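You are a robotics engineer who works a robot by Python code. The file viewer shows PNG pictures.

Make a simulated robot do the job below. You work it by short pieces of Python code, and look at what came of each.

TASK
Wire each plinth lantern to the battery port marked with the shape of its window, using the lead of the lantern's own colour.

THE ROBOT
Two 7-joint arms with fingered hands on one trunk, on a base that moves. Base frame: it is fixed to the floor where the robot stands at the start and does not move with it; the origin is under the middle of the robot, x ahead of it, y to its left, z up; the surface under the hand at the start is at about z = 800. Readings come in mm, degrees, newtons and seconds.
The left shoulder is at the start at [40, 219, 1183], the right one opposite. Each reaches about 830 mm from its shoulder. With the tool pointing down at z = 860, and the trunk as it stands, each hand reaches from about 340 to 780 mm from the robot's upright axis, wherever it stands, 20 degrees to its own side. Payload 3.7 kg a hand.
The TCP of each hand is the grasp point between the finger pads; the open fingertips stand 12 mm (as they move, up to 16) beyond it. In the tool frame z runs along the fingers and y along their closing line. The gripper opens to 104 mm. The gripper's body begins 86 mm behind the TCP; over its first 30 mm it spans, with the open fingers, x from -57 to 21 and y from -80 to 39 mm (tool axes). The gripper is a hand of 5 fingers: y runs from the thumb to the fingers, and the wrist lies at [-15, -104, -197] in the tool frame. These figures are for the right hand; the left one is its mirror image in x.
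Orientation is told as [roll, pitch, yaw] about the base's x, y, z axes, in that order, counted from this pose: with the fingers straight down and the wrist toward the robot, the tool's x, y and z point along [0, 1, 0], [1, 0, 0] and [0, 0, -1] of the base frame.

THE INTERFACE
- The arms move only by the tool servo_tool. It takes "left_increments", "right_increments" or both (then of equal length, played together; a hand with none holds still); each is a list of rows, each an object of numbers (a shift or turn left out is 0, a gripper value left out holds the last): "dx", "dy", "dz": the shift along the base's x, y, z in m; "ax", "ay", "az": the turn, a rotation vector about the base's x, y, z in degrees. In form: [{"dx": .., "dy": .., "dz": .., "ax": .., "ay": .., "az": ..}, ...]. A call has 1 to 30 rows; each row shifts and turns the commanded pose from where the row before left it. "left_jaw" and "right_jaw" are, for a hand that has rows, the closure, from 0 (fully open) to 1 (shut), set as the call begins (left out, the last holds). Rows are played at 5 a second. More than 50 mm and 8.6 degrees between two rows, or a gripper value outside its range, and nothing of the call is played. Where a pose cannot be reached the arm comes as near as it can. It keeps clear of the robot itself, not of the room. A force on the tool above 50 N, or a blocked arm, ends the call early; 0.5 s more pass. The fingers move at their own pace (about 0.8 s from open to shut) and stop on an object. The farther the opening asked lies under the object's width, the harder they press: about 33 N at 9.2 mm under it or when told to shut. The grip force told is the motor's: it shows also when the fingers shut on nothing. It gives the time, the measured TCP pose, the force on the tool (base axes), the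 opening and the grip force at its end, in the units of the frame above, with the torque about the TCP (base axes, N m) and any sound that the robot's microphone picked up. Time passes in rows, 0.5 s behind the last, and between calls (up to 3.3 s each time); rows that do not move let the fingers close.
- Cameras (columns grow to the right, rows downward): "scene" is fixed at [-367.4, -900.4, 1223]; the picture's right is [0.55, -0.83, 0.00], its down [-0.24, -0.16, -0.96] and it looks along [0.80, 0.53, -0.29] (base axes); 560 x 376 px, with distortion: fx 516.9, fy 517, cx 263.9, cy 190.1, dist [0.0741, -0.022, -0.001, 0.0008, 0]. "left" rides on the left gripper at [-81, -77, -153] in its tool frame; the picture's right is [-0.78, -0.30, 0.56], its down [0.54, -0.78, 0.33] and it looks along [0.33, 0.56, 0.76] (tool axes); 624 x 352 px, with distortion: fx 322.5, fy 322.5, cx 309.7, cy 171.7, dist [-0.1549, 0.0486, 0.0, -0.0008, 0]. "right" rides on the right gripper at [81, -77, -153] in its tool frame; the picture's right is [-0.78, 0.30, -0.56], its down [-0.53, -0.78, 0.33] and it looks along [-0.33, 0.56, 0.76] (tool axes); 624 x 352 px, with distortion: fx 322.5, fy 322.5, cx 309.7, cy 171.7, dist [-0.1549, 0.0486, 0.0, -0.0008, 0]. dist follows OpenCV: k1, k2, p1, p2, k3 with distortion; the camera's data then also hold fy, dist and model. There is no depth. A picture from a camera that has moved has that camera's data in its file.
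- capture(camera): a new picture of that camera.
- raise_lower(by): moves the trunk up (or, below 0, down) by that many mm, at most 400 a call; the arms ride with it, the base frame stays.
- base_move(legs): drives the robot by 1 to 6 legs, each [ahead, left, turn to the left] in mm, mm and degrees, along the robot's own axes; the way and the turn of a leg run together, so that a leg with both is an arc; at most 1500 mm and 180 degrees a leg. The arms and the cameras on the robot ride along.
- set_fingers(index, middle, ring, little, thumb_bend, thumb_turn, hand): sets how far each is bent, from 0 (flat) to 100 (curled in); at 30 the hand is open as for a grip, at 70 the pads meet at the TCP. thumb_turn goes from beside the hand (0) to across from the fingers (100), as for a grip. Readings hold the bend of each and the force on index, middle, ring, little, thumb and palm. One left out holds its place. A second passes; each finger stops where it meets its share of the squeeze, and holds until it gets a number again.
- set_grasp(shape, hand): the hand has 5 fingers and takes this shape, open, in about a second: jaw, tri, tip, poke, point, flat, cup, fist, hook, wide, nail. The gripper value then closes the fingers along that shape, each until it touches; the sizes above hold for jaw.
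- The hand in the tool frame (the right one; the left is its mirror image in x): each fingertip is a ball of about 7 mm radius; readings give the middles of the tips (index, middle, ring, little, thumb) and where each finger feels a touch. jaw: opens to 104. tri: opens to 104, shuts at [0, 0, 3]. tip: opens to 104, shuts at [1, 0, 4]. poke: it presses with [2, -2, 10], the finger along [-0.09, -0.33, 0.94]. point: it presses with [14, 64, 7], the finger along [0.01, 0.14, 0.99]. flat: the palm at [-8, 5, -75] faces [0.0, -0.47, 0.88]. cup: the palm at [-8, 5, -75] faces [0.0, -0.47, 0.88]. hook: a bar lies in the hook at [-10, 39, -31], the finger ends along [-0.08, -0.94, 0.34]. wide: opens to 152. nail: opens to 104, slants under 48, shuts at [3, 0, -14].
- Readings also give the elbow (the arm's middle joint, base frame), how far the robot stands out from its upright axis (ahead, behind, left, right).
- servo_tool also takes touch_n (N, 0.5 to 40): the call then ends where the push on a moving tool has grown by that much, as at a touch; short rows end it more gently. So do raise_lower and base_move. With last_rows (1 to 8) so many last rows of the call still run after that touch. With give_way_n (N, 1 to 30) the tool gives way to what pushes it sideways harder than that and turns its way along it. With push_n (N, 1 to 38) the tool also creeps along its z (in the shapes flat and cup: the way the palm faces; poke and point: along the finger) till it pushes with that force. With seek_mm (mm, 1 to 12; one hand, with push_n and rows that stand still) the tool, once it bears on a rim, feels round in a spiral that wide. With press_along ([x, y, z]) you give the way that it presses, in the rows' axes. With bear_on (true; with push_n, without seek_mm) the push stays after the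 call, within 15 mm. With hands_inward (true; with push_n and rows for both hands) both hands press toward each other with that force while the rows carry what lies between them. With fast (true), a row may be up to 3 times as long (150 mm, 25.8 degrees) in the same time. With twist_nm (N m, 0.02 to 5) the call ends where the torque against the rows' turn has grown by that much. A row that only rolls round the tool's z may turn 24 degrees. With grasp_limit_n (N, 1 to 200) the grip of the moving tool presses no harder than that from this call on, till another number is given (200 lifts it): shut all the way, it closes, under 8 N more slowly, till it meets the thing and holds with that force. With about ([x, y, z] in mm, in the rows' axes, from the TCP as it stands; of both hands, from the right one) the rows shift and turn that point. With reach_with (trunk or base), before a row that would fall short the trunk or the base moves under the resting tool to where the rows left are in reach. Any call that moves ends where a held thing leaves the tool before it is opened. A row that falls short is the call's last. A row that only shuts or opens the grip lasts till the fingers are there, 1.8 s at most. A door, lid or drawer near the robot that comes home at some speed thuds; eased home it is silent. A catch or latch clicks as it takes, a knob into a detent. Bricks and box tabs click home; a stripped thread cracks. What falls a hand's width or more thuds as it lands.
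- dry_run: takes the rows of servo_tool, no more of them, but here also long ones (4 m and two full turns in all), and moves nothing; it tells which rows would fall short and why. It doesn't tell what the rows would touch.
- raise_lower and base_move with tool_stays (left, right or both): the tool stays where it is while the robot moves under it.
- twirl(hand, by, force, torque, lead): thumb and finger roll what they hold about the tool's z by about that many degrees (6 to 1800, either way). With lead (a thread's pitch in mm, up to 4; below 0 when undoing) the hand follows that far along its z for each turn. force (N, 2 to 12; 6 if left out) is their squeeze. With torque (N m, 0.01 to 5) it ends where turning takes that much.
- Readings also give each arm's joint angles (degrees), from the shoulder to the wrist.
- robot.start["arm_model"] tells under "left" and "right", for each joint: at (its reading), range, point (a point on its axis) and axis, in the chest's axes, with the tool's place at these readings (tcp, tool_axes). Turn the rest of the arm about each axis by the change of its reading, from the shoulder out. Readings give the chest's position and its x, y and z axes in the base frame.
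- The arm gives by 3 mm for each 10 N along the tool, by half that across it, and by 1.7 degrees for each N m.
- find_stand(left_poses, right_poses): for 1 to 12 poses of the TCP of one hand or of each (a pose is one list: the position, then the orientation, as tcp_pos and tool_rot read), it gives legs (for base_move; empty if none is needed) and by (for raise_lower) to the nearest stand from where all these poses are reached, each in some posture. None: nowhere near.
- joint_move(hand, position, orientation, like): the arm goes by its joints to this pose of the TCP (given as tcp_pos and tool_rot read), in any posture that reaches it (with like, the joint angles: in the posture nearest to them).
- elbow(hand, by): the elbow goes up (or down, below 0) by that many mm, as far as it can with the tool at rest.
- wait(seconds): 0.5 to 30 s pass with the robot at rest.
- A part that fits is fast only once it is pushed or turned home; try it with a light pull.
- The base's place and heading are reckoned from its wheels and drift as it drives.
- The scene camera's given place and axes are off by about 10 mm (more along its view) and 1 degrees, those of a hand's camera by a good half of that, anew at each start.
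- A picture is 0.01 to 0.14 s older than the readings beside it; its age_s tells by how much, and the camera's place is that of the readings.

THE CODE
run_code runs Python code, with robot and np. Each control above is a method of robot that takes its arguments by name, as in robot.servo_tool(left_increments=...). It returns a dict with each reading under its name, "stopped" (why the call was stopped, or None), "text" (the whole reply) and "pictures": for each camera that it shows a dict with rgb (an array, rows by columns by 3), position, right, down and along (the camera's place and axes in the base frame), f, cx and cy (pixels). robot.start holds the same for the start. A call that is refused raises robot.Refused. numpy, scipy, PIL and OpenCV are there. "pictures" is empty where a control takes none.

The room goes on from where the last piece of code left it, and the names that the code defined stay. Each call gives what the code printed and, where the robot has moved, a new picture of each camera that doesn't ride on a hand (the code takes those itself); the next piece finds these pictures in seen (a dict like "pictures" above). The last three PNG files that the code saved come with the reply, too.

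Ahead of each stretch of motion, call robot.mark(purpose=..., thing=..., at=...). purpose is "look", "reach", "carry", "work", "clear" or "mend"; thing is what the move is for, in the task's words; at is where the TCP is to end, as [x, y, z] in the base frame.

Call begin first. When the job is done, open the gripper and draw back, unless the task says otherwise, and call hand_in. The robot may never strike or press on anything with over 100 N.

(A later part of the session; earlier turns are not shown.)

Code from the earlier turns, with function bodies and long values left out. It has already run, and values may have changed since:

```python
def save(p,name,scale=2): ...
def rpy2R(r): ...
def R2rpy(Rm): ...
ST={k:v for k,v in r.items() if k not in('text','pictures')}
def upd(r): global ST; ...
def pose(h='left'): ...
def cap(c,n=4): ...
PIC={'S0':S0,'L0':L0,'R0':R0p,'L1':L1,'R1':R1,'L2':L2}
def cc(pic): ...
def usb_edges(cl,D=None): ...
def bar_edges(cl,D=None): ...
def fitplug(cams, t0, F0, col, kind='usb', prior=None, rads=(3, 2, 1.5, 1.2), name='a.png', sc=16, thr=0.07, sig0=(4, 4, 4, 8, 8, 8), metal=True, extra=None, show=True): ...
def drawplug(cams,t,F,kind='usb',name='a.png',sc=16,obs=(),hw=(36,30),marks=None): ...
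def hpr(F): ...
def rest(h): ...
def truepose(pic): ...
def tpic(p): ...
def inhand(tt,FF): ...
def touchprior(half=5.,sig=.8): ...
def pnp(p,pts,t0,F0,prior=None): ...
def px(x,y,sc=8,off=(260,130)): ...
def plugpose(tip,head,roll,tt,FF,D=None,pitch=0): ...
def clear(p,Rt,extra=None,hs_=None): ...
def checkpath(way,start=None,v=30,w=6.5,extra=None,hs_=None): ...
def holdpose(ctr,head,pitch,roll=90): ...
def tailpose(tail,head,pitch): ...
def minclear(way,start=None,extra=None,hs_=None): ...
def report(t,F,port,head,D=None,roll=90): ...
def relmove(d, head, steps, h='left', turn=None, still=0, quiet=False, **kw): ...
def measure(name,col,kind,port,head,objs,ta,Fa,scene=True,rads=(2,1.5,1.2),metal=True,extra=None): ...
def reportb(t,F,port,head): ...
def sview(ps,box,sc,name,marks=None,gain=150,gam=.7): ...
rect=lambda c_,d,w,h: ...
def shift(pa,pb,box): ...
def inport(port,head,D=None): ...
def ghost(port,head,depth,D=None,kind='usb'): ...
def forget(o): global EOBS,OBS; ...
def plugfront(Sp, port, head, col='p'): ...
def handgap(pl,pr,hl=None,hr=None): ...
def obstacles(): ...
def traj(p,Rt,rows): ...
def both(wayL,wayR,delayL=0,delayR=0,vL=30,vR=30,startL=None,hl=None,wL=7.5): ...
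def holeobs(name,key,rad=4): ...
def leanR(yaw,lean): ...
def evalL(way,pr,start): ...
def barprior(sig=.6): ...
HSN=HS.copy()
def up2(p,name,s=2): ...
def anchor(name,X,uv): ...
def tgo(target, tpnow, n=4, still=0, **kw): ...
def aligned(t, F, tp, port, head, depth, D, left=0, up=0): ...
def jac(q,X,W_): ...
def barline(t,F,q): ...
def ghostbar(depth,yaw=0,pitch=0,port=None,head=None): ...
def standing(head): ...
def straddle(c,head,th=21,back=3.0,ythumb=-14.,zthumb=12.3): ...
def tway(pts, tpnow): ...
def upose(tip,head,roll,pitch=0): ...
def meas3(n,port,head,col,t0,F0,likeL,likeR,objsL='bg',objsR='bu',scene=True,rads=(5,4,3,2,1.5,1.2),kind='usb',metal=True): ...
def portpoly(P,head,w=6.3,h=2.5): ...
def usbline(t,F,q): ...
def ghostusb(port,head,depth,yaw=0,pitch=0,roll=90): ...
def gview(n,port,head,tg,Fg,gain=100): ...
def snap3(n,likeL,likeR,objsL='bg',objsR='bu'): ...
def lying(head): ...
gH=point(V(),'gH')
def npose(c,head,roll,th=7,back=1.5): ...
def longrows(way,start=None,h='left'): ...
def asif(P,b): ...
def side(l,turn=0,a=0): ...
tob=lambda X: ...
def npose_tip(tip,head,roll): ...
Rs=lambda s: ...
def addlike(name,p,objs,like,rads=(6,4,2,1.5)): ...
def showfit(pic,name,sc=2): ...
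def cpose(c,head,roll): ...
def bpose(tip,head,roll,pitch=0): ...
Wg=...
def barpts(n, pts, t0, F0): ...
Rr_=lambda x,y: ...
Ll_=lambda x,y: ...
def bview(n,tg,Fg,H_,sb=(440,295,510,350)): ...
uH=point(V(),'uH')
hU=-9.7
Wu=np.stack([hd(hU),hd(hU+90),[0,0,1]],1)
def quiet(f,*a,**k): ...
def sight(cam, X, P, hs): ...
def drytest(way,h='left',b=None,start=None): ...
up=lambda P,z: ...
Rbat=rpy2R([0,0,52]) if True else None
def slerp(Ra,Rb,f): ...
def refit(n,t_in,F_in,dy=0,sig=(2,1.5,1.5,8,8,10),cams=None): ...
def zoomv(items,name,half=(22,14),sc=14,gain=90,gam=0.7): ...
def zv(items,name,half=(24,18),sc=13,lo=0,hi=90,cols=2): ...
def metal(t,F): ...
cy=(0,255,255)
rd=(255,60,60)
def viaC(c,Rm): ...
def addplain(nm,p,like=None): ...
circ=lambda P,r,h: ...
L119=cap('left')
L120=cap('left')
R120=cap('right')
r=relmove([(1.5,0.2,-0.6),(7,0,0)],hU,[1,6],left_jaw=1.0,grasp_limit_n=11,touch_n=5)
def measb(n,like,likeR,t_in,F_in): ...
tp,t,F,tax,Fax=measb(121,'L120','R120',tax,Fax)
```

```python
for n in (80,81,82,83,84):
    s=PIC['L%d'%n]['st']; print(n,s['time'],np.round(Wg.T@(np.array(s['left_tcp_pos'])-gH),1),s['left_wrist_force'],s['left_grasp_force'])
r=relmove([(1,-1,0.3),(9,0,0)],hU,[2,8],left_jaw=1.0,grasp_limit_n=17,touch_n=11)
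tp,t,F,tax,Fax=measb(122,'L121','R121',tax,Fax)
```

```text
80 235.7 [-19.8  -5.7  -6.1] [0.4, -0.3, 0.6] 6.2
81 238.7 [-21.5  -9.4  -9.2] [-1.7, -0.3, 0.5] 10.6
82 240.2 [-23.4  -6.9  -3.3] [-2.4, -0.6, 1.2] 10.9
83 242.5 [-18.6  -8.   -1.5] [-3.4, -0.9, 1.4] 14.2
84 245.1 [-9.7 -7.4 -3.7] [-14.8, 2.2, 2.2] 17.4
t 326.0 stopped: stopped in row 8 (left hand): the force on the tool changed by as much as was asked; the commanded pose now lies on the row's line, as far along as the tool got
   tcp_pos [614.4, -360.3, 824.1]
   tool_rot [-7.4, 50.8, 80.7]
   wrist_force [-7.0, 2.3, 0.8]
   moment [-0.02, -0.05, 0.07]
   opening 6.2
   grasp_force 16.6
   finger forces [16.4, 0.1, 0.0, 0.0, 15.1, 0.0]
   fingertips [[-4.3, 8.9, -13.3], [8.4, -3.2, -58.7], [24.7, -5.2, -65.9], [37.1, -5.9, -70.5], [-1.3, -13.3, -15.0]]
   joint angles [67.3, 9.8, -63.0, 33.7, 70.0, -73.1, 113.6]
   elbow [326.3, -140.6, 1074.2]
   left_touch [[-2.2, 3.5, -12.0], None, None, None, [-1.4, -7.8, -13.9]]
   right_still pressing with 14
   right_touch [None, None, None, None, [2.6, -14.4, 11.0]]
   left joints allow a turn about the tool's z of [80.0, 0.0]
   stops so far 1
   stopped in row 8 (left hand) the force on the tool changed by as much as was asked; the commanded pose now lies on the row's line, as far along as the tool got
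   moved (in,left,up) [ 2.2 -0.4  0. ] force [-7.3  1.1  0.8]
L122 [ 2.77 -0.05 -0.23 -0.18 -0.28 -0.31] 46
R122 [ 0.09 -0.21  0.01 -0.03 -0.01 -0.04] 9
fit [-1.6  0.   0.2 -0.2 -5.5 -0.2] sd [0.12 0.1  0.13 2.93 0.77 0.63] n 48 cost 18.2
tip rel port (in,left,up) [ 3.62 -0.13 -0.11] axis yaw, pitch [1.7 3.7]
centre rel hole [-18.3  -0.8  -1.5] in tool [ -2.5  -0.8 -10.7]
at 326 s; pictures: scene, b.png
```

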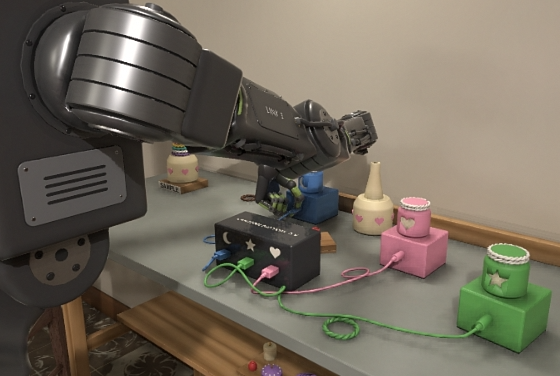

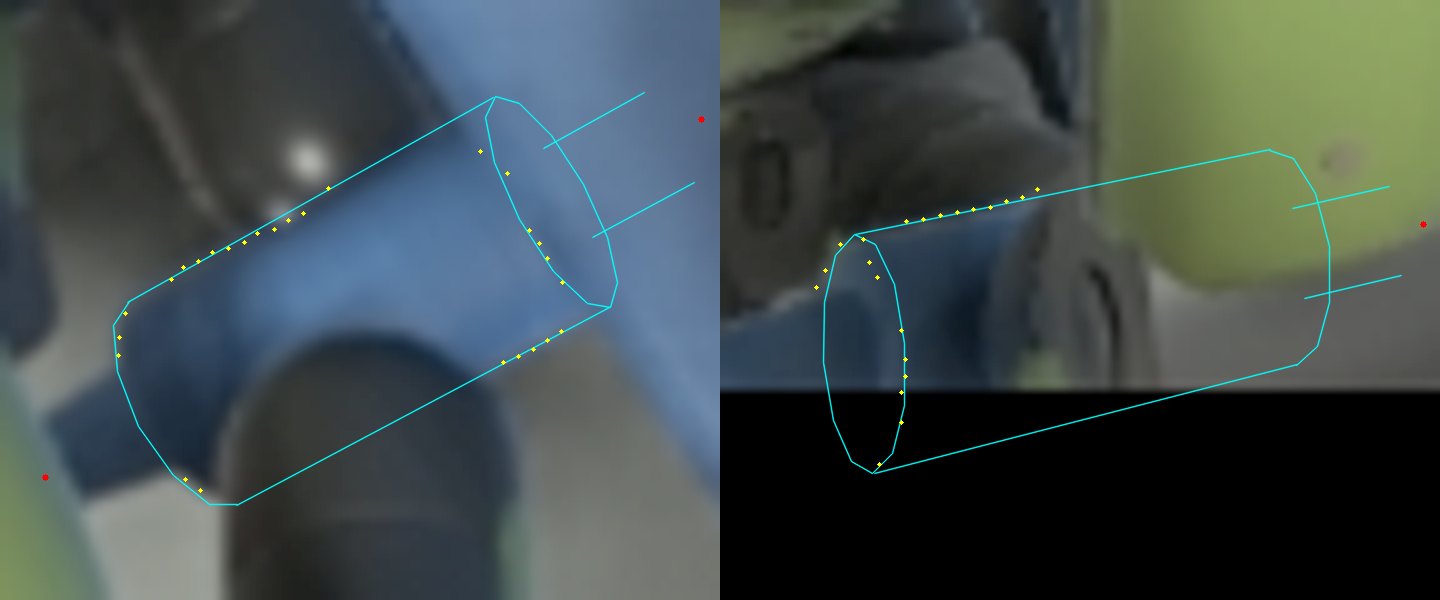

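```python
r=relmove([(1.2,0.3,0.8),(11,0,0)],hU,[1,9],touch_n=12)
tp,t,F,tax,Fax=measb(123,'L122','R122',tax,Fax)
save(L123,'a.png')
```

```text
t 328.5 stopped: stopped in row 10 (left hand): the force on the tool changed by as much as was asked; the commanded pose now lies on the row's line, as far along as the tool got
   tcp_pos [621.1, -361.0, 824.1]
   tool_rot [-6.8, 50.7, 81.3]
   wrist_force [-8.3, 4.2, 1.9]
   moment [-0.04, -0.08, 0.16]
   opening 5.6
   grasp_force 17.1
   finger forces [16.4, 0.1, 0.1, 0.1, 16.6, 0.0]
   fingertips [[-4.3, 8.9, -13.3], [8.4, -3.2, -58.7], [24.7, -5.2, -65.9], [37.1, -5.9, -70.5], [-0.2, -13.6, -16.4]]
   joint angles [69.0, 6.7, -62.3, 26.4, 70.3, -72.7, 109.8]
   elbow [327.2, -156.4, 1082.5]
   left_touch [[-3.5, 4.2, -13.1], None, None, None, [0.5, -7.9, -14.4]]
   right_still pressing with 14
   right_touch [None, None, None, None, [3.8, -14.3, 12.3]]
   left joints allow a turn about the tool's z of [80.0, 0.0]
   heard snap
   stops so far 1
   stopped in row 10 (left hand) the force on the tool changed by as much as was asked; the commanded pose now lies on the row's line, as far along as the tool got
   moved (in,left,up) [6.7 0.4 0. ] force [-8.9  2.7  1.9]
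L123 [ 2.85 -0.23 -0.2  -0.11 -0.27 -0.14] 35
R123 [ 0.21 -0.21  0.16 -0.04 -0.05 -0.04] 9
fit [-2.3  0.4 -1.3  0.5 14.2 -2.6] sd [0.15 0.16 0.19 2.96 1.14 1.09] n 37 cost 24.1
tip rel port (in,left,up) [ 7.66 -5.59 -3.51] axis yaw, pitch [-10.8  -3.6]
centre rel hole [-13.9  -1.5  -2.1] in tool [-0.1 -0.3 -9.5]
at 328 s; pictures: scene, b.png, a.png
```

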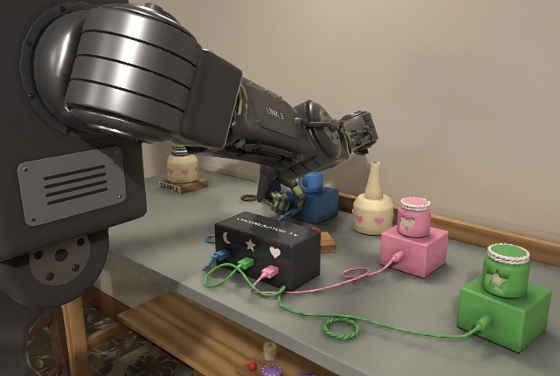

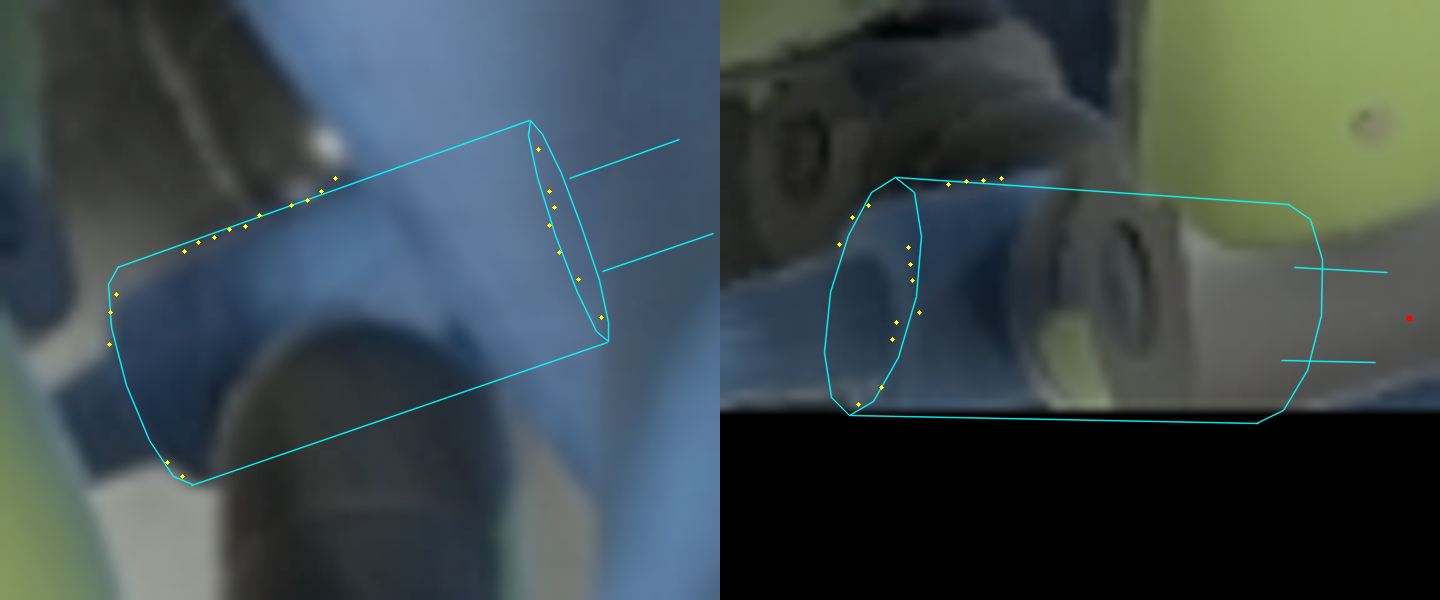

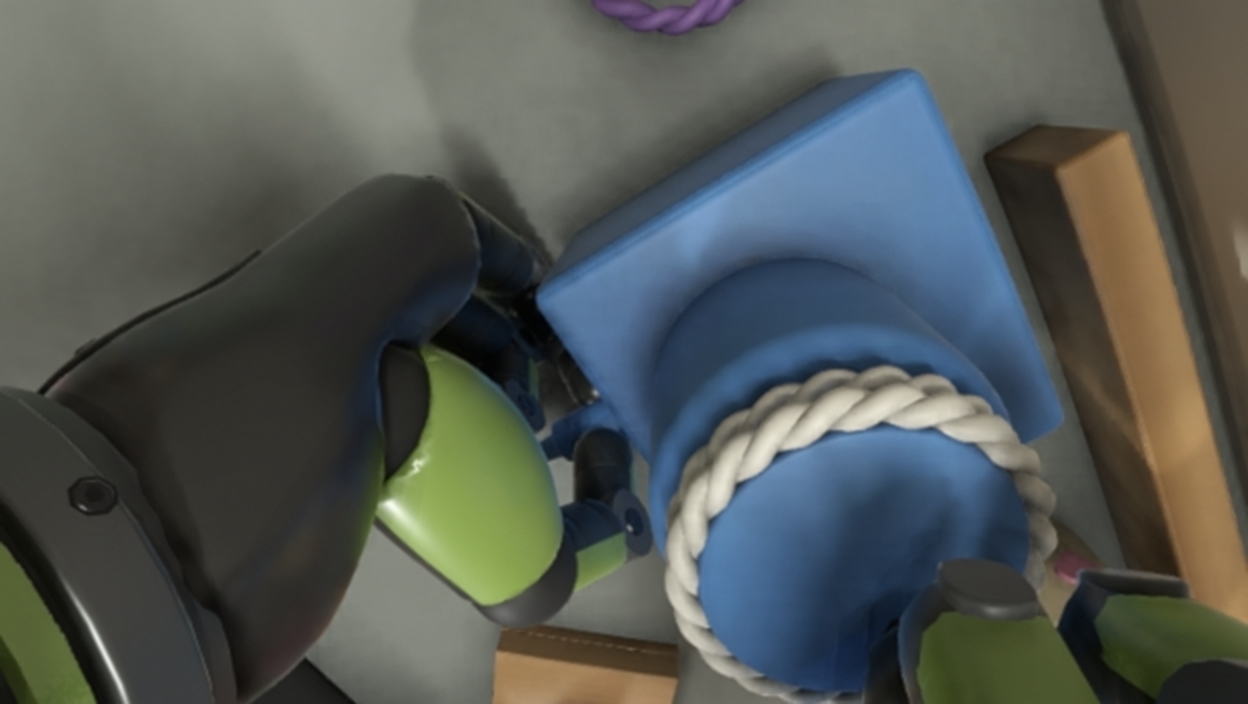

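```python
robot.mark(purpose="work",thing="blue lead's round plug (light pull check)",at=list(np.round(pose('left')[0]+Wu@np.array([-3,0,0]))))
r=relmove([(-9,0.8,0.5)],hU,[5],still=2)
snap3(124,'L123','R123',objsL='u',objsR='u')
def ringat(d,r): return circ(uH+Wu[:,0]*d,r,hU)
gh=[(ringat(-25,6.5),cy),(ringat(0,6.5),cy),(ringat(-36.5,2.7),rd)]
zv([(cc('L123'),uH-Wu[:,0]*22,gh),(cc('L124'),uH-Wu[:,0]*22,gh),(cc('R123'),uH-Wu[:,0]*22,gh),(cc('R124'),uH-Wu[:,0]*22,gh)],'c.png',half=(42,30),sc=8,hi=130)
```

```text
t 330.1 stopped: None
   tcp_pos [616.8, -360.9, 827.7]
   tool_rot [-8.1, 50.8, 80.1]
   wrist_force [9.4, -1.2, -1.8]
   moment [-0.03, 0.12, -0.12]
   opening 5.1
   grasp_force 17.0
   finger forces [15.9, 0.0, 0.1, 0.0, 13.9, 0.0]
   fingertips [[-4.1, 9.1, -12.7], [8.4, -3.2, -58.7], [24.7, -5.2, -65.9], [37.1, -5.9, -70.5], [-3.7, -13.3, -14.4]]
   joint angles [67.0, 10.8, -62.6, 36.1, 69.3, -73.4, 114.6]
   elbow [328.5, -138.1, 1070.0]
   left_mean force [9.74, -1.43, -2.02]
   left_touch [[-3.0, 4.9, -11.7], None, None, None, [-2.0, -8.0, -13.9]]
   right_mean force [0.8, -1.54, 15.07]
   right_still pressing with 14
   right_touch [None, None, None, None, [5.2, -16.0, 10.7]]
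   left joints allow a turn about the tool's z of [80.0, -10.0]
   stops so far 1
   moved (in,left,up) [-4.3 -0.6  3.6] force [ 9.8  0.2 -2. ]
L124 [ 2.24  0.3   0.3  -0.07 -0.25 -0.23] 40
R124 [ 0.2  -0.11  0.2  -0.06 -0.04  0.01] 11
at 330 s; pictures: scene, c.png
```

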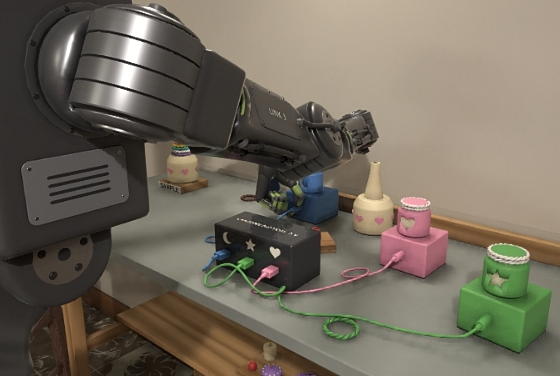

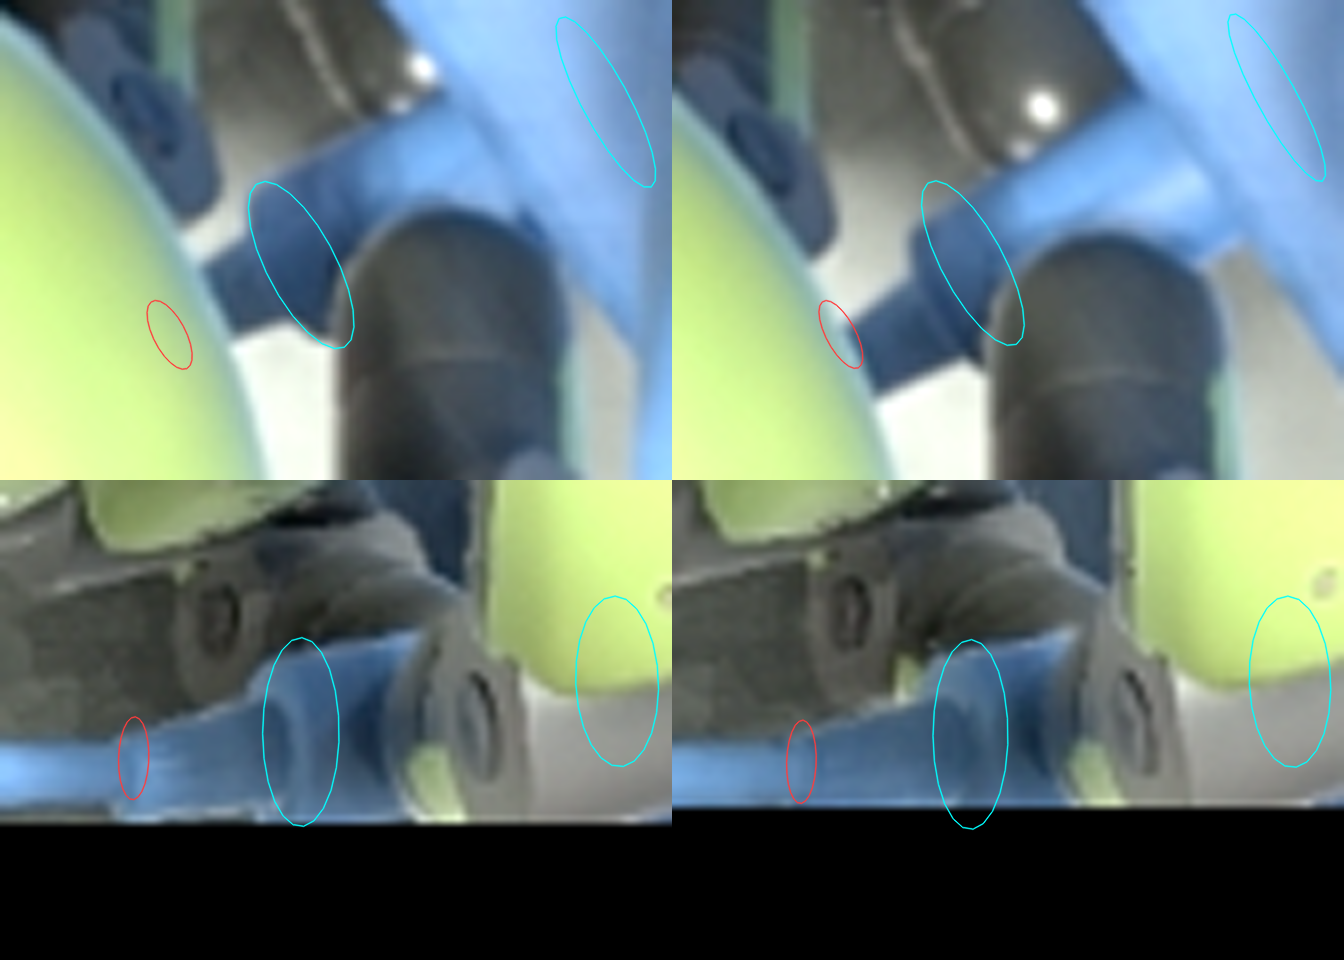

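```python
r=relmove([(6,0,-0.8)],hU,[2],still=0)
snap3(125,'L124','R124',objsL='u',objsR='u')
zv([(cc('L123'),uH-Wu[:,0]*22,gh),(cc('L125'),uH-Wu[:,0]*22,gh),(cc('R123'),uH-Wu[:,0]*22,gh),(cc('R125'),uH-Wu[:,0]*22,gh)],'c.png',half=(42,30),sc=8,hi=130)
```

```text
t 330.9 stopped: None
   tcp_pos [618.2, -360.9, 825.2]
   tool_rot [-7.8, 50.8, 80.4]
   wrist_force [-0.6, 0.6, 0.2]
   moment [-0.01, -0.01, -0.01]
   opening 5.3
   grasp_force 17.0
   finger forces [16.4, 0.0, 0.0, 0.0, 15.5, 0.0]
   fingertips [[-4.1, 9.1, -12.7], [8.4, -3.2, -58.7], [24.7, -5.2, -65.9], [37.1, -5.9, -70.5], [-1.9, -12.8, -15.3]]
   joint angles [67.7, 9.1, -62.3, 32.0, 69.6, -72.9, 112.5]
   elbow [326.6, -146.9, 1073.9]
   left_touch [[-2.9, 3.6, -11.7], None, None, None, [-1.3, -8.2, -13.7]]
   right_still pressing with 14
   right_touch [None, None, None, None, [3.4, -14.9, 11.6]]
   left joints allow a turn about the tool's z of [80.0, 0.0]
   stops so far 1
   moved (in,left,up) [ 1.4  0.2 -2.5] force [-0.7  0.5  0.2]
L125 [ 2.1   1.13  1.15 -0.02 -0.2  -0.18] 41
R125 [ 0.11 -0.48 -0.14 -0.11  0.   -0.04] 9
at 331 s; pictures: scene, c.png
```

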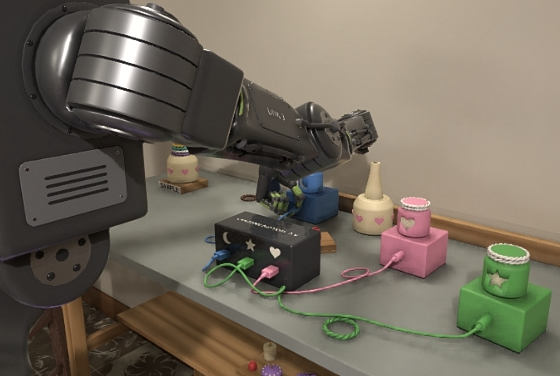

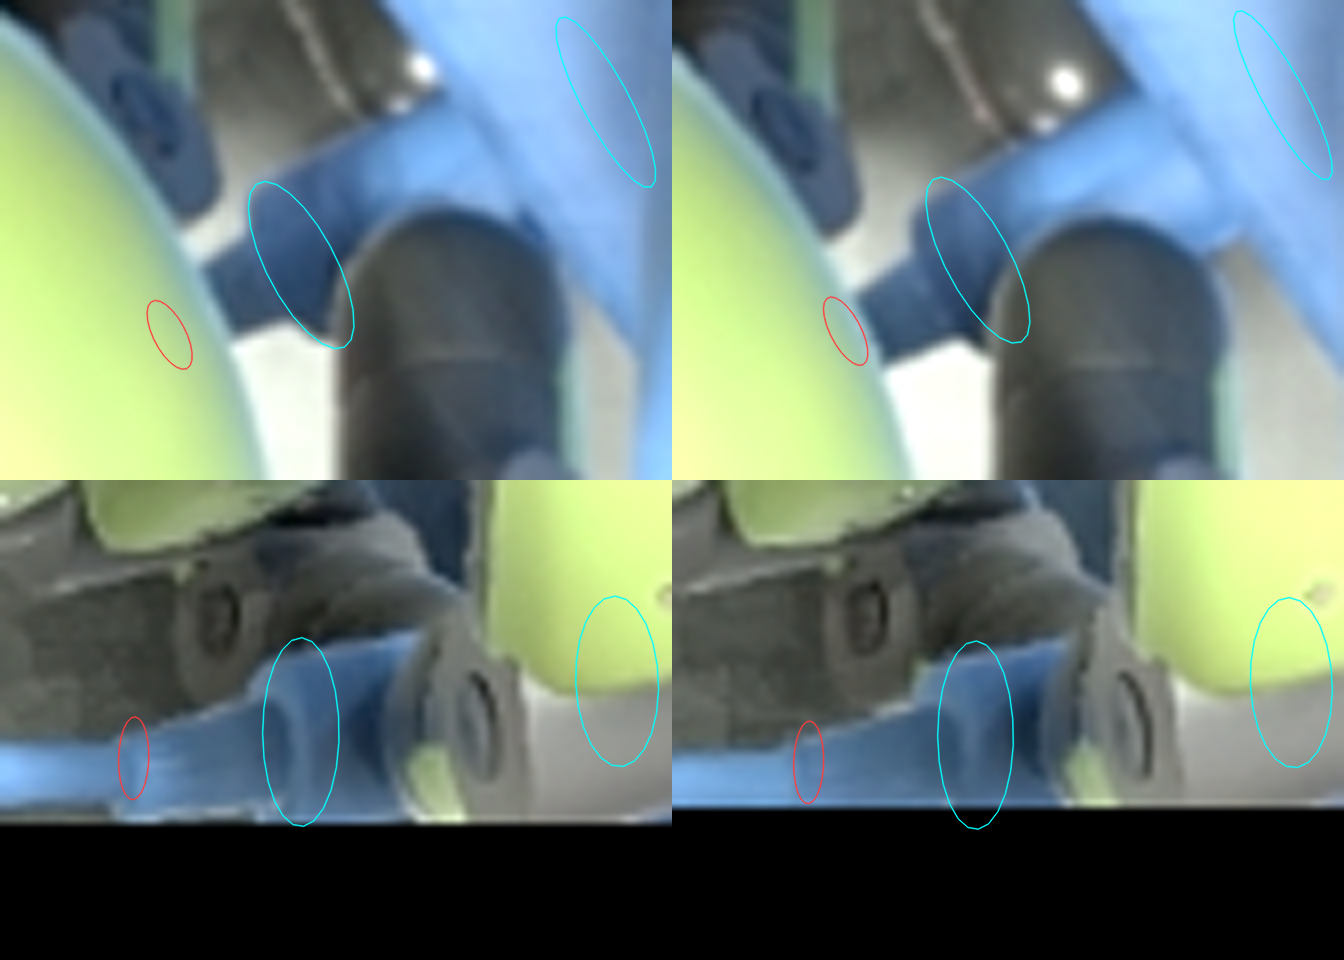

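```python
robot.mark(purpose="work",thing="blue lead's round plug (press fully home)",at=list(np.round(pose('left')[0]+Wu@np.array([3,0,0]))))
r=relmove([(8.5,0,0.3)],hU,[6],touch_n=13)
snap3(126,'L123','R123',objsL='u',objsR='u')
zv([(cc('L123'),uH-Wu[:,0]*22,gh),(cc('L126'),uH-Wu[:,0]*22,gh),(cc('R123'),uH-Wu[:,0]*22,gh),(cc('R126'),uH-Wu[:,0]*22,gh)],'c.png',half=(42,30),sc=8,hi=130)
```

```text
t 332.6 stopped: stopped in row 6 (left hand): the force on the tool changed by as much as was asked; the commanded pose now lies on the row's line, as far along as the tool got
   tcp_pos [621.9, -360.1, 824.2]
   tool_rot [-7.8, 50.7, 80.7]
   wrist_force [-5.5, 2.6, 0.6]
   moment [0.0, -0.03, 0.09]
   opening 5.8
   grasp_force 17.0
   finger forces [18.3, 0.0, 0.0, 0.1, 17.4, 0.0]
   fingertips [[-4.1, 9.1, -12.7], [8.4, -3.2, -58.7], [24.7, -5.2, -65.9], [37.1, -5.9, -70.5], [0.6, -11.7, -15.7]]
   joint angles [68.3, 7.6, -61.9, 28.4, 69.6, -72.4, 110.7]
   elbow [328.6, -154.5, 1077.5]
   left_touch [[-2.0, 4.7, -13.3], None, None, None, [-0.1, -7.0, -13.3]]
   right_still pressing with 14
   right_touch [None, None, None, None, [2.8, -15.1, 11.9]]
   left joints allow a turn about the tool's z of [80.0, 0.0]
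   stops so far 1
   stopped in row 6 (left hand) the force on the tool changed by as much as was asked; the commanded pose now lies on the row's line, as far along as the tool got
   moved (in,left,up) [ 3.5  1.4 -1. ] force [-5.9  1.6  0.6]
L126 [ 2.01 -0.18 -0.6  -0.08 -0.17 -0.13] 29
R126 [-0.04 -0.27 -0.22 -0.05  0.04 -0.04] 8
at 333 s; pictures: scene, c.png
```

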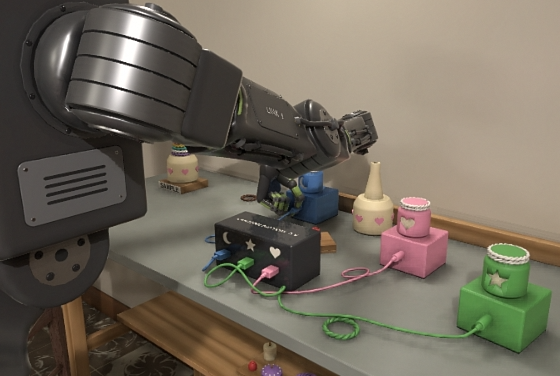

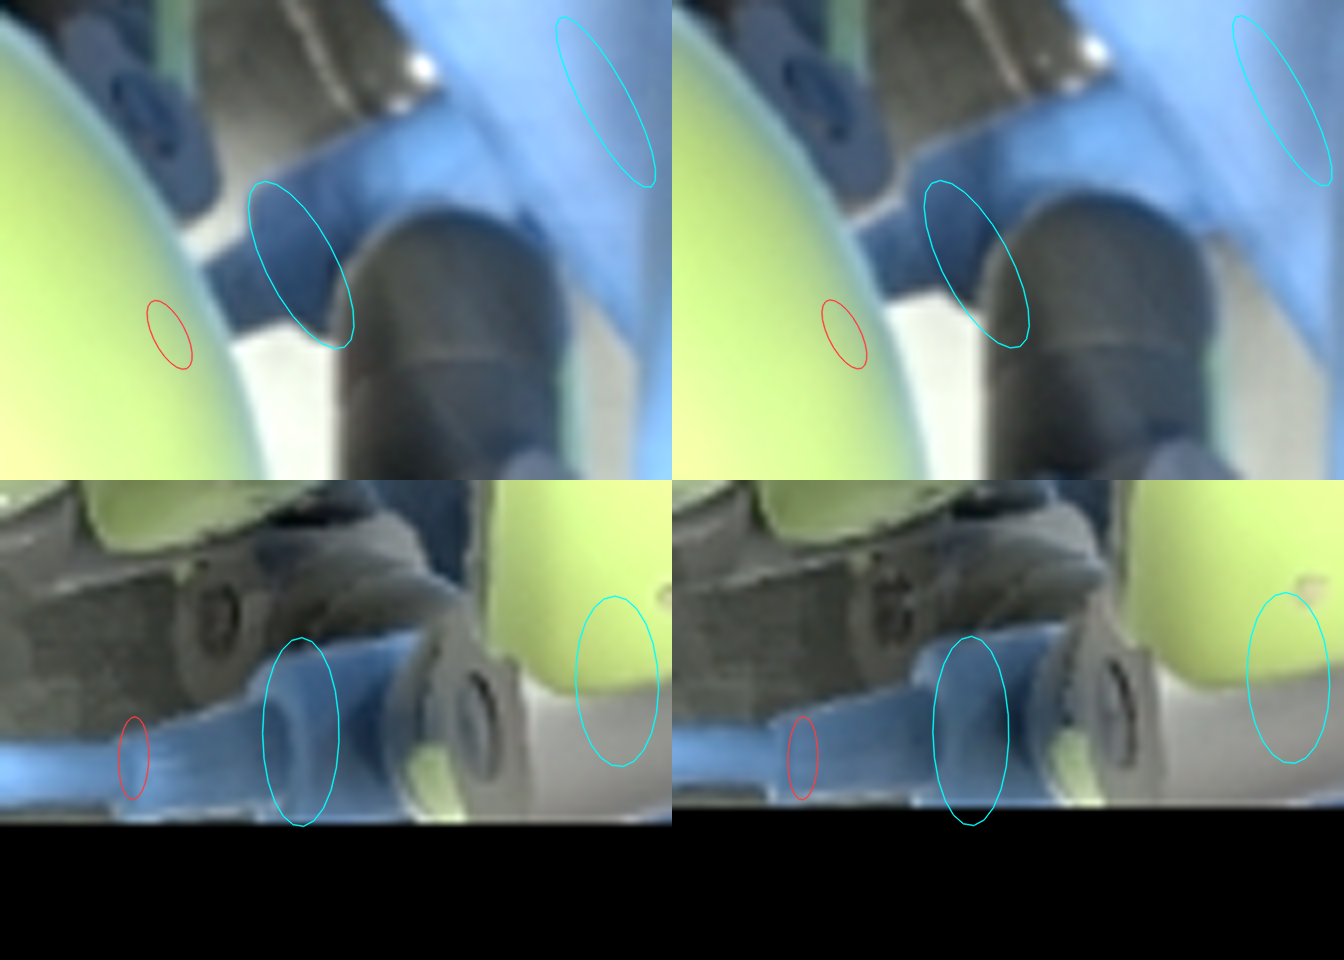

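```python
r=relmove([(1,-1.3,0),(8.5,0,0)],hU,[1,7],touch_n=14)
snap3(127,'L123','R123',objsL='u',objsR='u')
zv([(cc('L123'),uH-Wu[:,0]*22,gh),(cc('L127'),uH-Wu[:,0]*22,gh),(cc('R123'),uH-Wu[:,0]*22,gh),(cc('R127'),uH-Wu[:,0]*22,gh)],'c.png',half=(42,30),sc=8,hi=130)
```

```text
t 334.5 stopped: stopped in row 7 (left hand): the force on the tool changed by as much as was asked; the commanded pose now lies on the row's line, as far along as the tool got
   tcp_pos [622.9, -360.8, 823.5]
   tool_rot [-6.9, 50.8, 81.4]
   wrist_force [-9.4, 4.3, 1.8]
   moment [0.01, -0.06, 0.07]
   opening 5.9
   grasp_force 17.0
   finger forces [18.0, 0.1, 0.1, 0.0, 19.1, 0.1]
   fingertips [[-4.1, 9.1, -12.7], [8.4, -3.2, -58.7], [24.7, -5.2, -65.9], [37.1, -5.9, -70.5], [1.8, -12.4, -15.6]]
   joint angles [69.6, 5.1, -61.3, 23.0, 69.8, -72.2, 108.2]
   elbow [327.7, -167.4, 1084.1]
   left_touch [[-3.2, 5.1, -13.1], None, None, None, [0.5, -6.9, -15.4]]
   right_still pressing with 14
   right_touch [None, None, None, None, [3.5, -14.3, 12.5]]
   left joints allow a turn about the tool's z of [80.0, 0.0]
   stops so far 1
   stopped in row 7 (left hand) the force on the tool changed by as much as was asked; the commanded pose now lies on the row's line, as far along as the tool got
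   moved (in,left,up) [ 1.1 -0.5 -0.7] force [-10.    2.7   1.8]
L127 [ 1.86 -0.11 -0.82 -0.08 -0.15 -0.09] 33
R127 [-0.14 -0.18 -0.3  -0.04  0.08 -0.04] 8
at 335 s; pictures: scene, c.png
```

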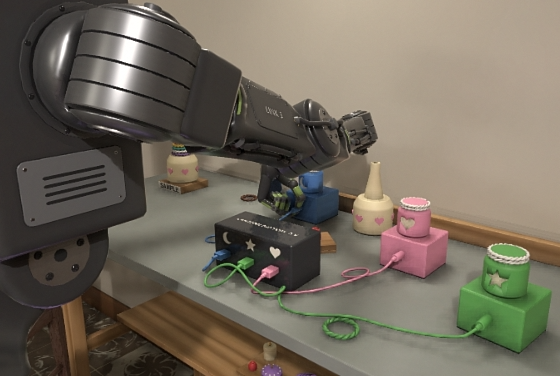

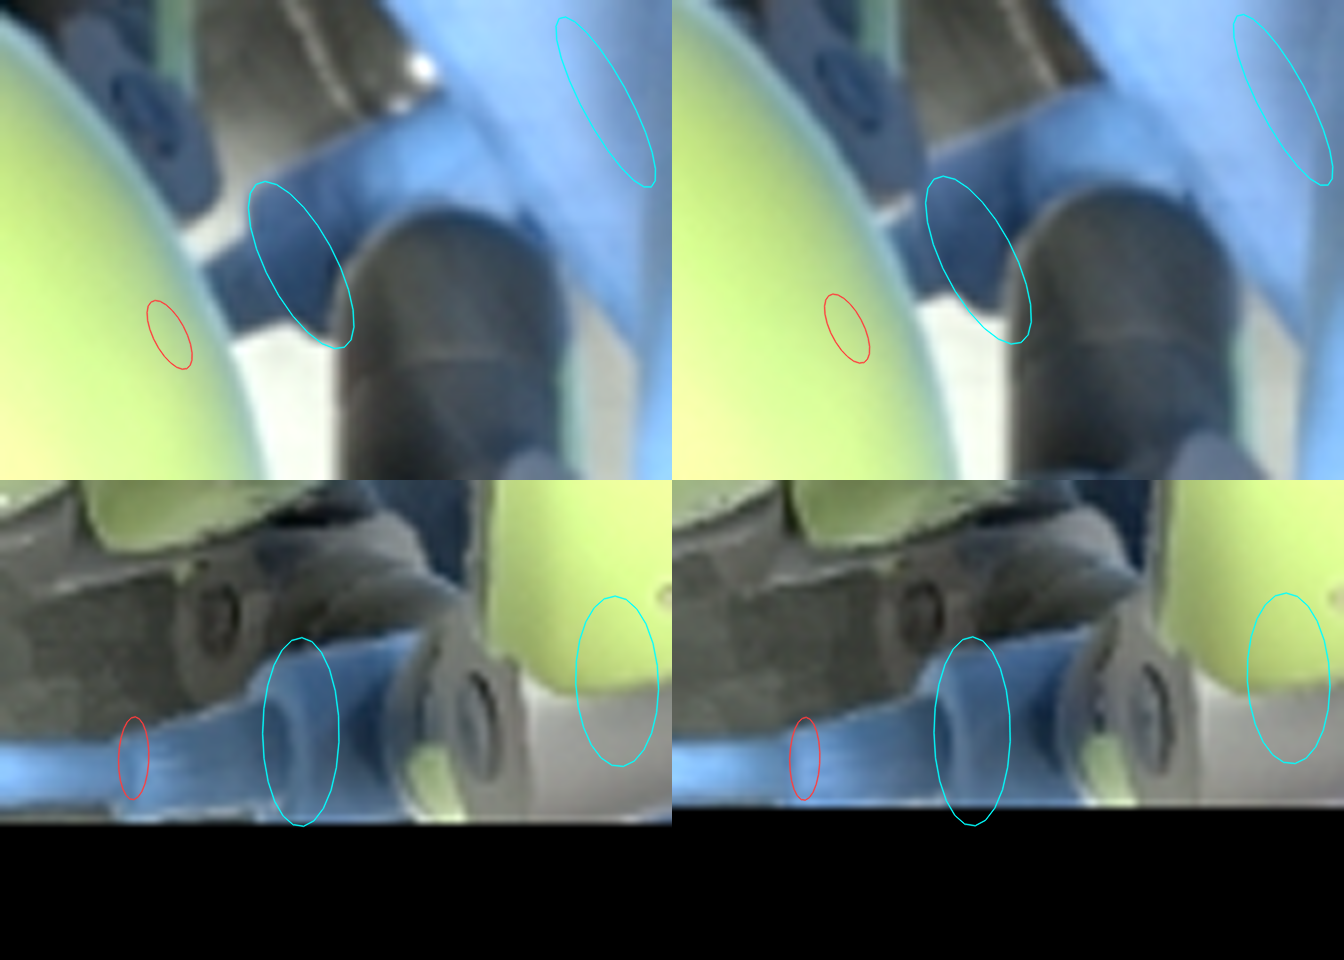

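```python
p0,R0_=pose('left')
robot.mark(purpose="clear",thing="blue lead's round plug",at=list(np.round(p0+Wu@np.array([-45,60,80]))))
r=relmove([(-5.5,0.5,0.5)],hU,[2],quiet=True); print(ST['left_wrist_force'],ST['left_tcp_pos'])
r=relmove([(-0.8,0.3,1.0)],hU,[1],still=1,left_jaw=0.77,grasp_limit_n=200)
p0,R0_=pose('left'); pr0,Rr0=pose('right')
wayL=[(p0+Wu@np.array([-6,14,13]),R0_),(p0+Wu@np.array([-22,40,50]),R0_),(p0+Wu@np.array([-48,70,85]),slerp(R0_,rpy2R([-8,40,60]),0.6))]
wayR=[(pr0+np.array([-3,-3,28]),Rr0),(np.array([635,-392,972.]),slerp(Rr0,leanR(70,36),0.5)),(np.array([590,-420,970.]),leanR(70,36))]
rl,rr=both(wayL,wayR,delayR=3,vL=14,vR=20,hl=HSN); minclear(wayL,hs_=HSN)
```

```text
[3.1, 0.7, -1.0] [621.6, -362.2, 826.1]
t 336.1 stopped: None
   tcp_pos [619.7, -361.3, 827.0]
   tool_rot [-7.3, 51.1, 80.4]
   wrist_force [-0.6, 0.3, -0.4]
   moment [-0.01, -0.02, 0.03]
   opening 23.8
   grasp_force 0.0
   finger forces [0.0, 0.0, 0.0, 0.0, 0.0, 0.0]
   fingertips [[-2.1, 18.0, -12.5], [7.5, -4.0, -56.3], [25.2, -6.0, -64.3], [36.5, -6.3, -69.0], [-0.9, -21.2, -16.2]]
   joint angles [67.9, 8.7, -61.5, 31.1, 69.4, -73.3, 111.7]
   elbow [327.6, -150.5, 1077.3]
   right_still pressing with 14
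   right_touch [None, None, None, None, [3.8, -16.4, 11.4]]
   left joints allow a turn about the tool's z of [80.0, 0.0]
   stops so far 1
   moved (in,left,up) [-2.   0.6  0.9] force [-0.6  0.2 -0.4]
11 rows; hand gap [25, 35, 44, 51, 60, 73, 72, 75, 83, 92, 96]
clearance {'u': (np.float64(7.2), 1, 0.0), 'ujar': (np.float64(11.9), 7, 0.0), 'table': (np.float64(17.4), 1, 0.0), 'pring': (np.float64(36.2), 12, 0.0)} wrist 546 600
clearance {'ujar': (np.float64(7.4), 4, 0.0), 'neck': (np.float64(42.0), 20, 0.0)} wrist 631 683
every row is in reach
clearance {'u': (np.float64(7.2), 1, 0.0), 'ujar': (np.float64(11.9), 7, 0.0), 'table': (np.float64(17.4), 1, 0.0), 'pring': (np.float64(36.2), 12, 0.0)} wrist 546 600
at 336 s; pictures: scene
```

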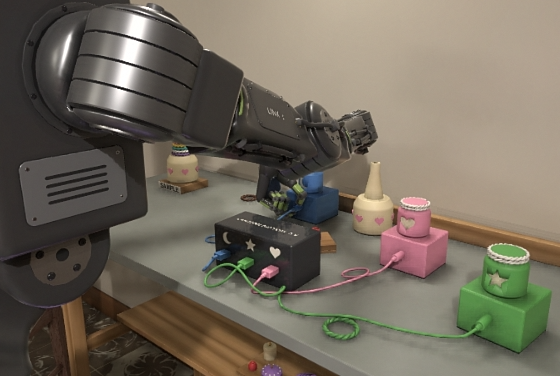

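```python
robot.mark(purpose="clear",thing="blue lantern and its plug",at=list(np.round(wayL[-1][0])))
r=robot.servo_tool(left_increments=rl,right_increments=rr); upd(r)
print(r['stopped'],r['left_tcp_pos'],r['left_wrist_force'],r['right_tcp_pos'],r['right_wrist_force'],r.get('heard'))
L128=cap('left');R128=cap('right');S128=cap('scene',6);save(L128,'a.png');save(R128,'b.png')
addlike('R128',R128,'u','R118')
zv([(cc('R128'),uH-Wu[:,0]*14,[]),(cc('R128'),uH-Wu[:,0]*14,gh)],'c.png',half=(36,26),sc=10,hi=190)
```

```text
None [584.3, -283.6, 911.6] [0.5, 0.7, -0.6] [588.6, -420.9, 959.6] [-0.6, -0.8, -0.4] None
R128 [-0.05 -0.6  -0.4  -0.2   0.03 -0.11] 50
at 340 s; pictures: scene, a.png, b.png, c.png
```

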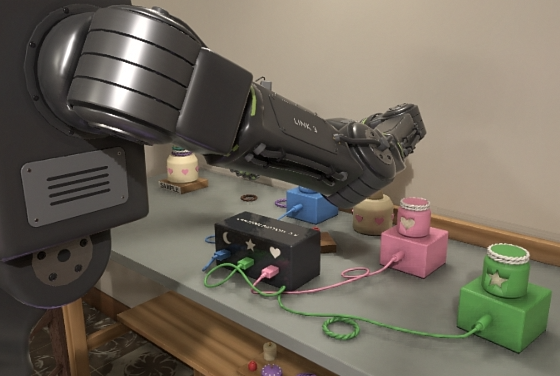

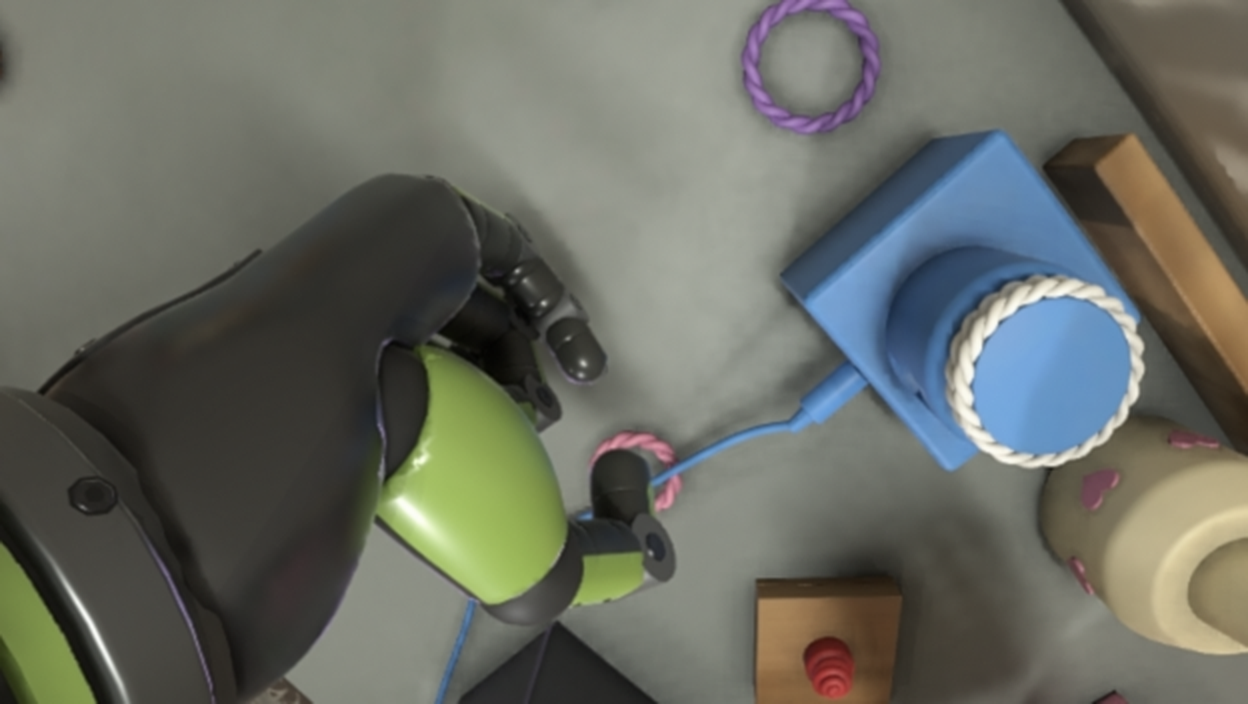

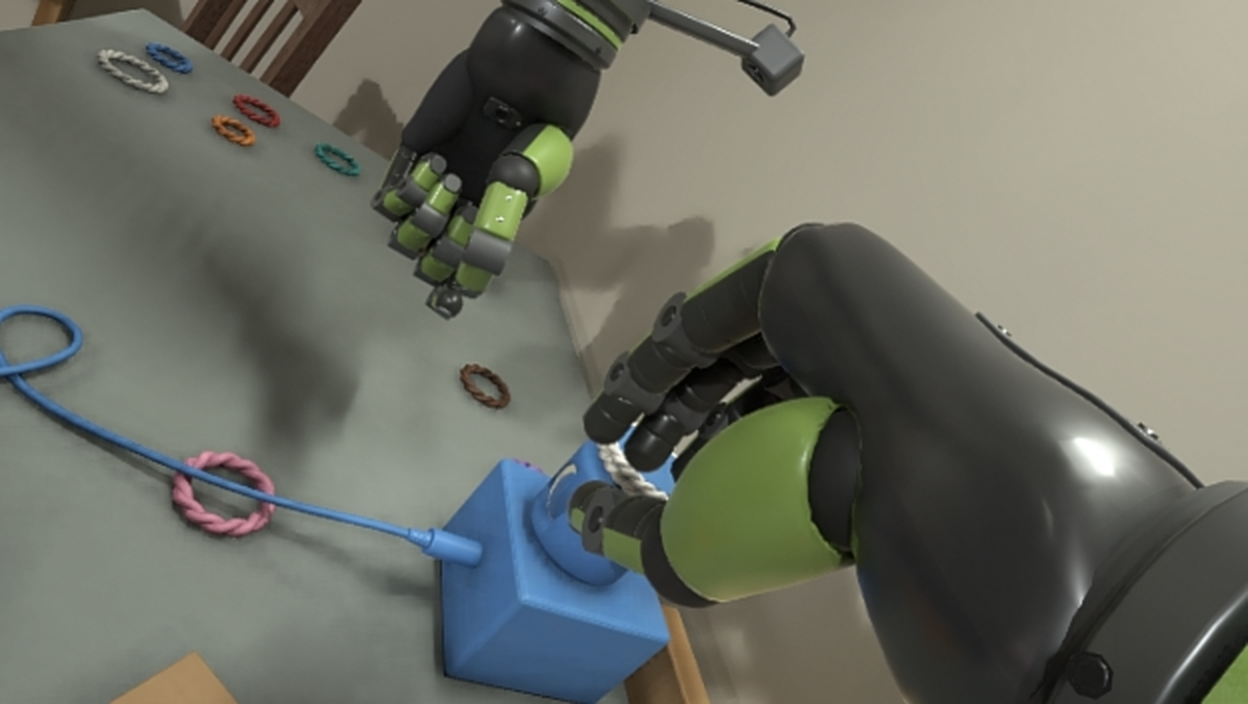

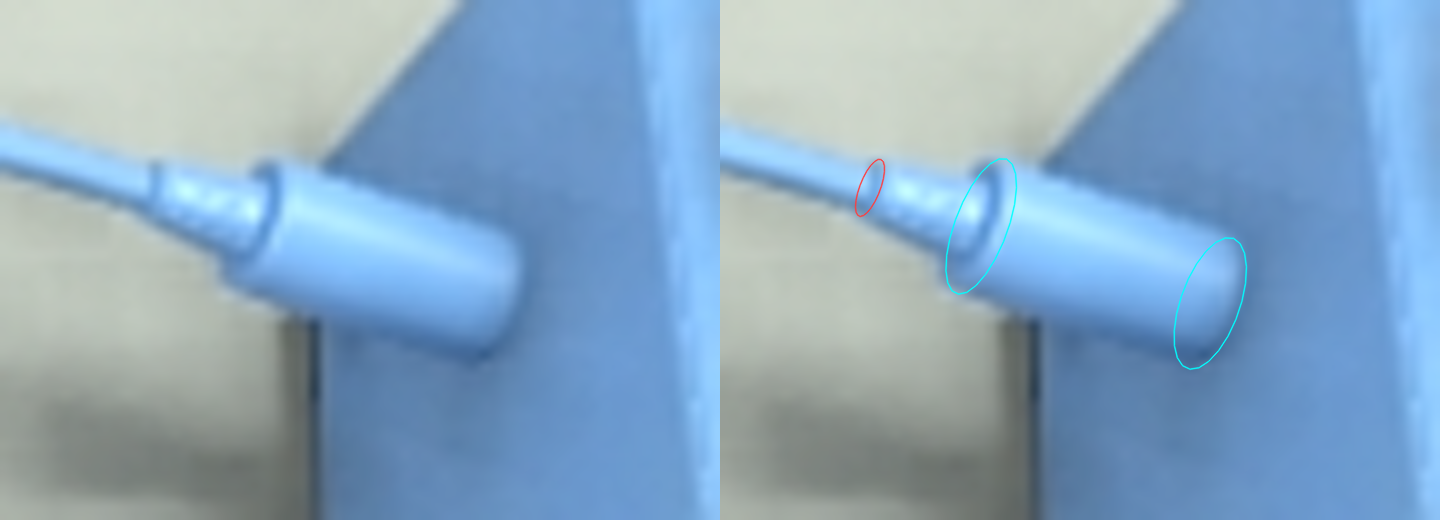

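```python
p0,R0_=pose('left'); pr0,Rr0=pose('right')
RLf=rpy2R([-8,22,25])
wayL=[(np.array([520,-235,975.]),slerp(R0_,RLf,0.5)),(np.array([440,-190,1020.]),RLf)]
wayR=[(np.array([500,-470,1000.]),slerp(Rr0,Rbat,0.5)),(np.array([395,-530,1020.]),Rbat)]
rl,rr=both(wayL,wayR,vL=26,vR=28,hl=HSN)
robot.mark(purpose="clear",thing="hands clear of the lanterns and battery",at=[440,-190,1020])
r=robot.servo_tool(left_increments=rl,right_increments=rr,left_jaw=0.0,right_jaw=0.0); upd(r)
print(r['stopped'],r['left_tcp_pos'],r['left_opening'],r['right_tcp_pos'],r['right_opening'],r.get('heard'))
L129=cap('left');R129=cap('right');S129=cap('scene',8);save(L129,'a.png');save(R129,'b.png');save(S129,'c.png',scale=3)
```

```text
10 rows; hand gap [106, 126, 147, 168, 188, 205, 213, 222, 232, 238]
clearance {} wrist 373 540
clearance {'ujar': (np.float64(58.2), 9, 0.0)} wrist 557 678
every row is in reach
None [439.7, -190.4, 1019.9] 102.2 [393.8, -530.0, 1020.1] 98.0 None
at 344 s; pictures: scene, a.png, b.png, c.png
```

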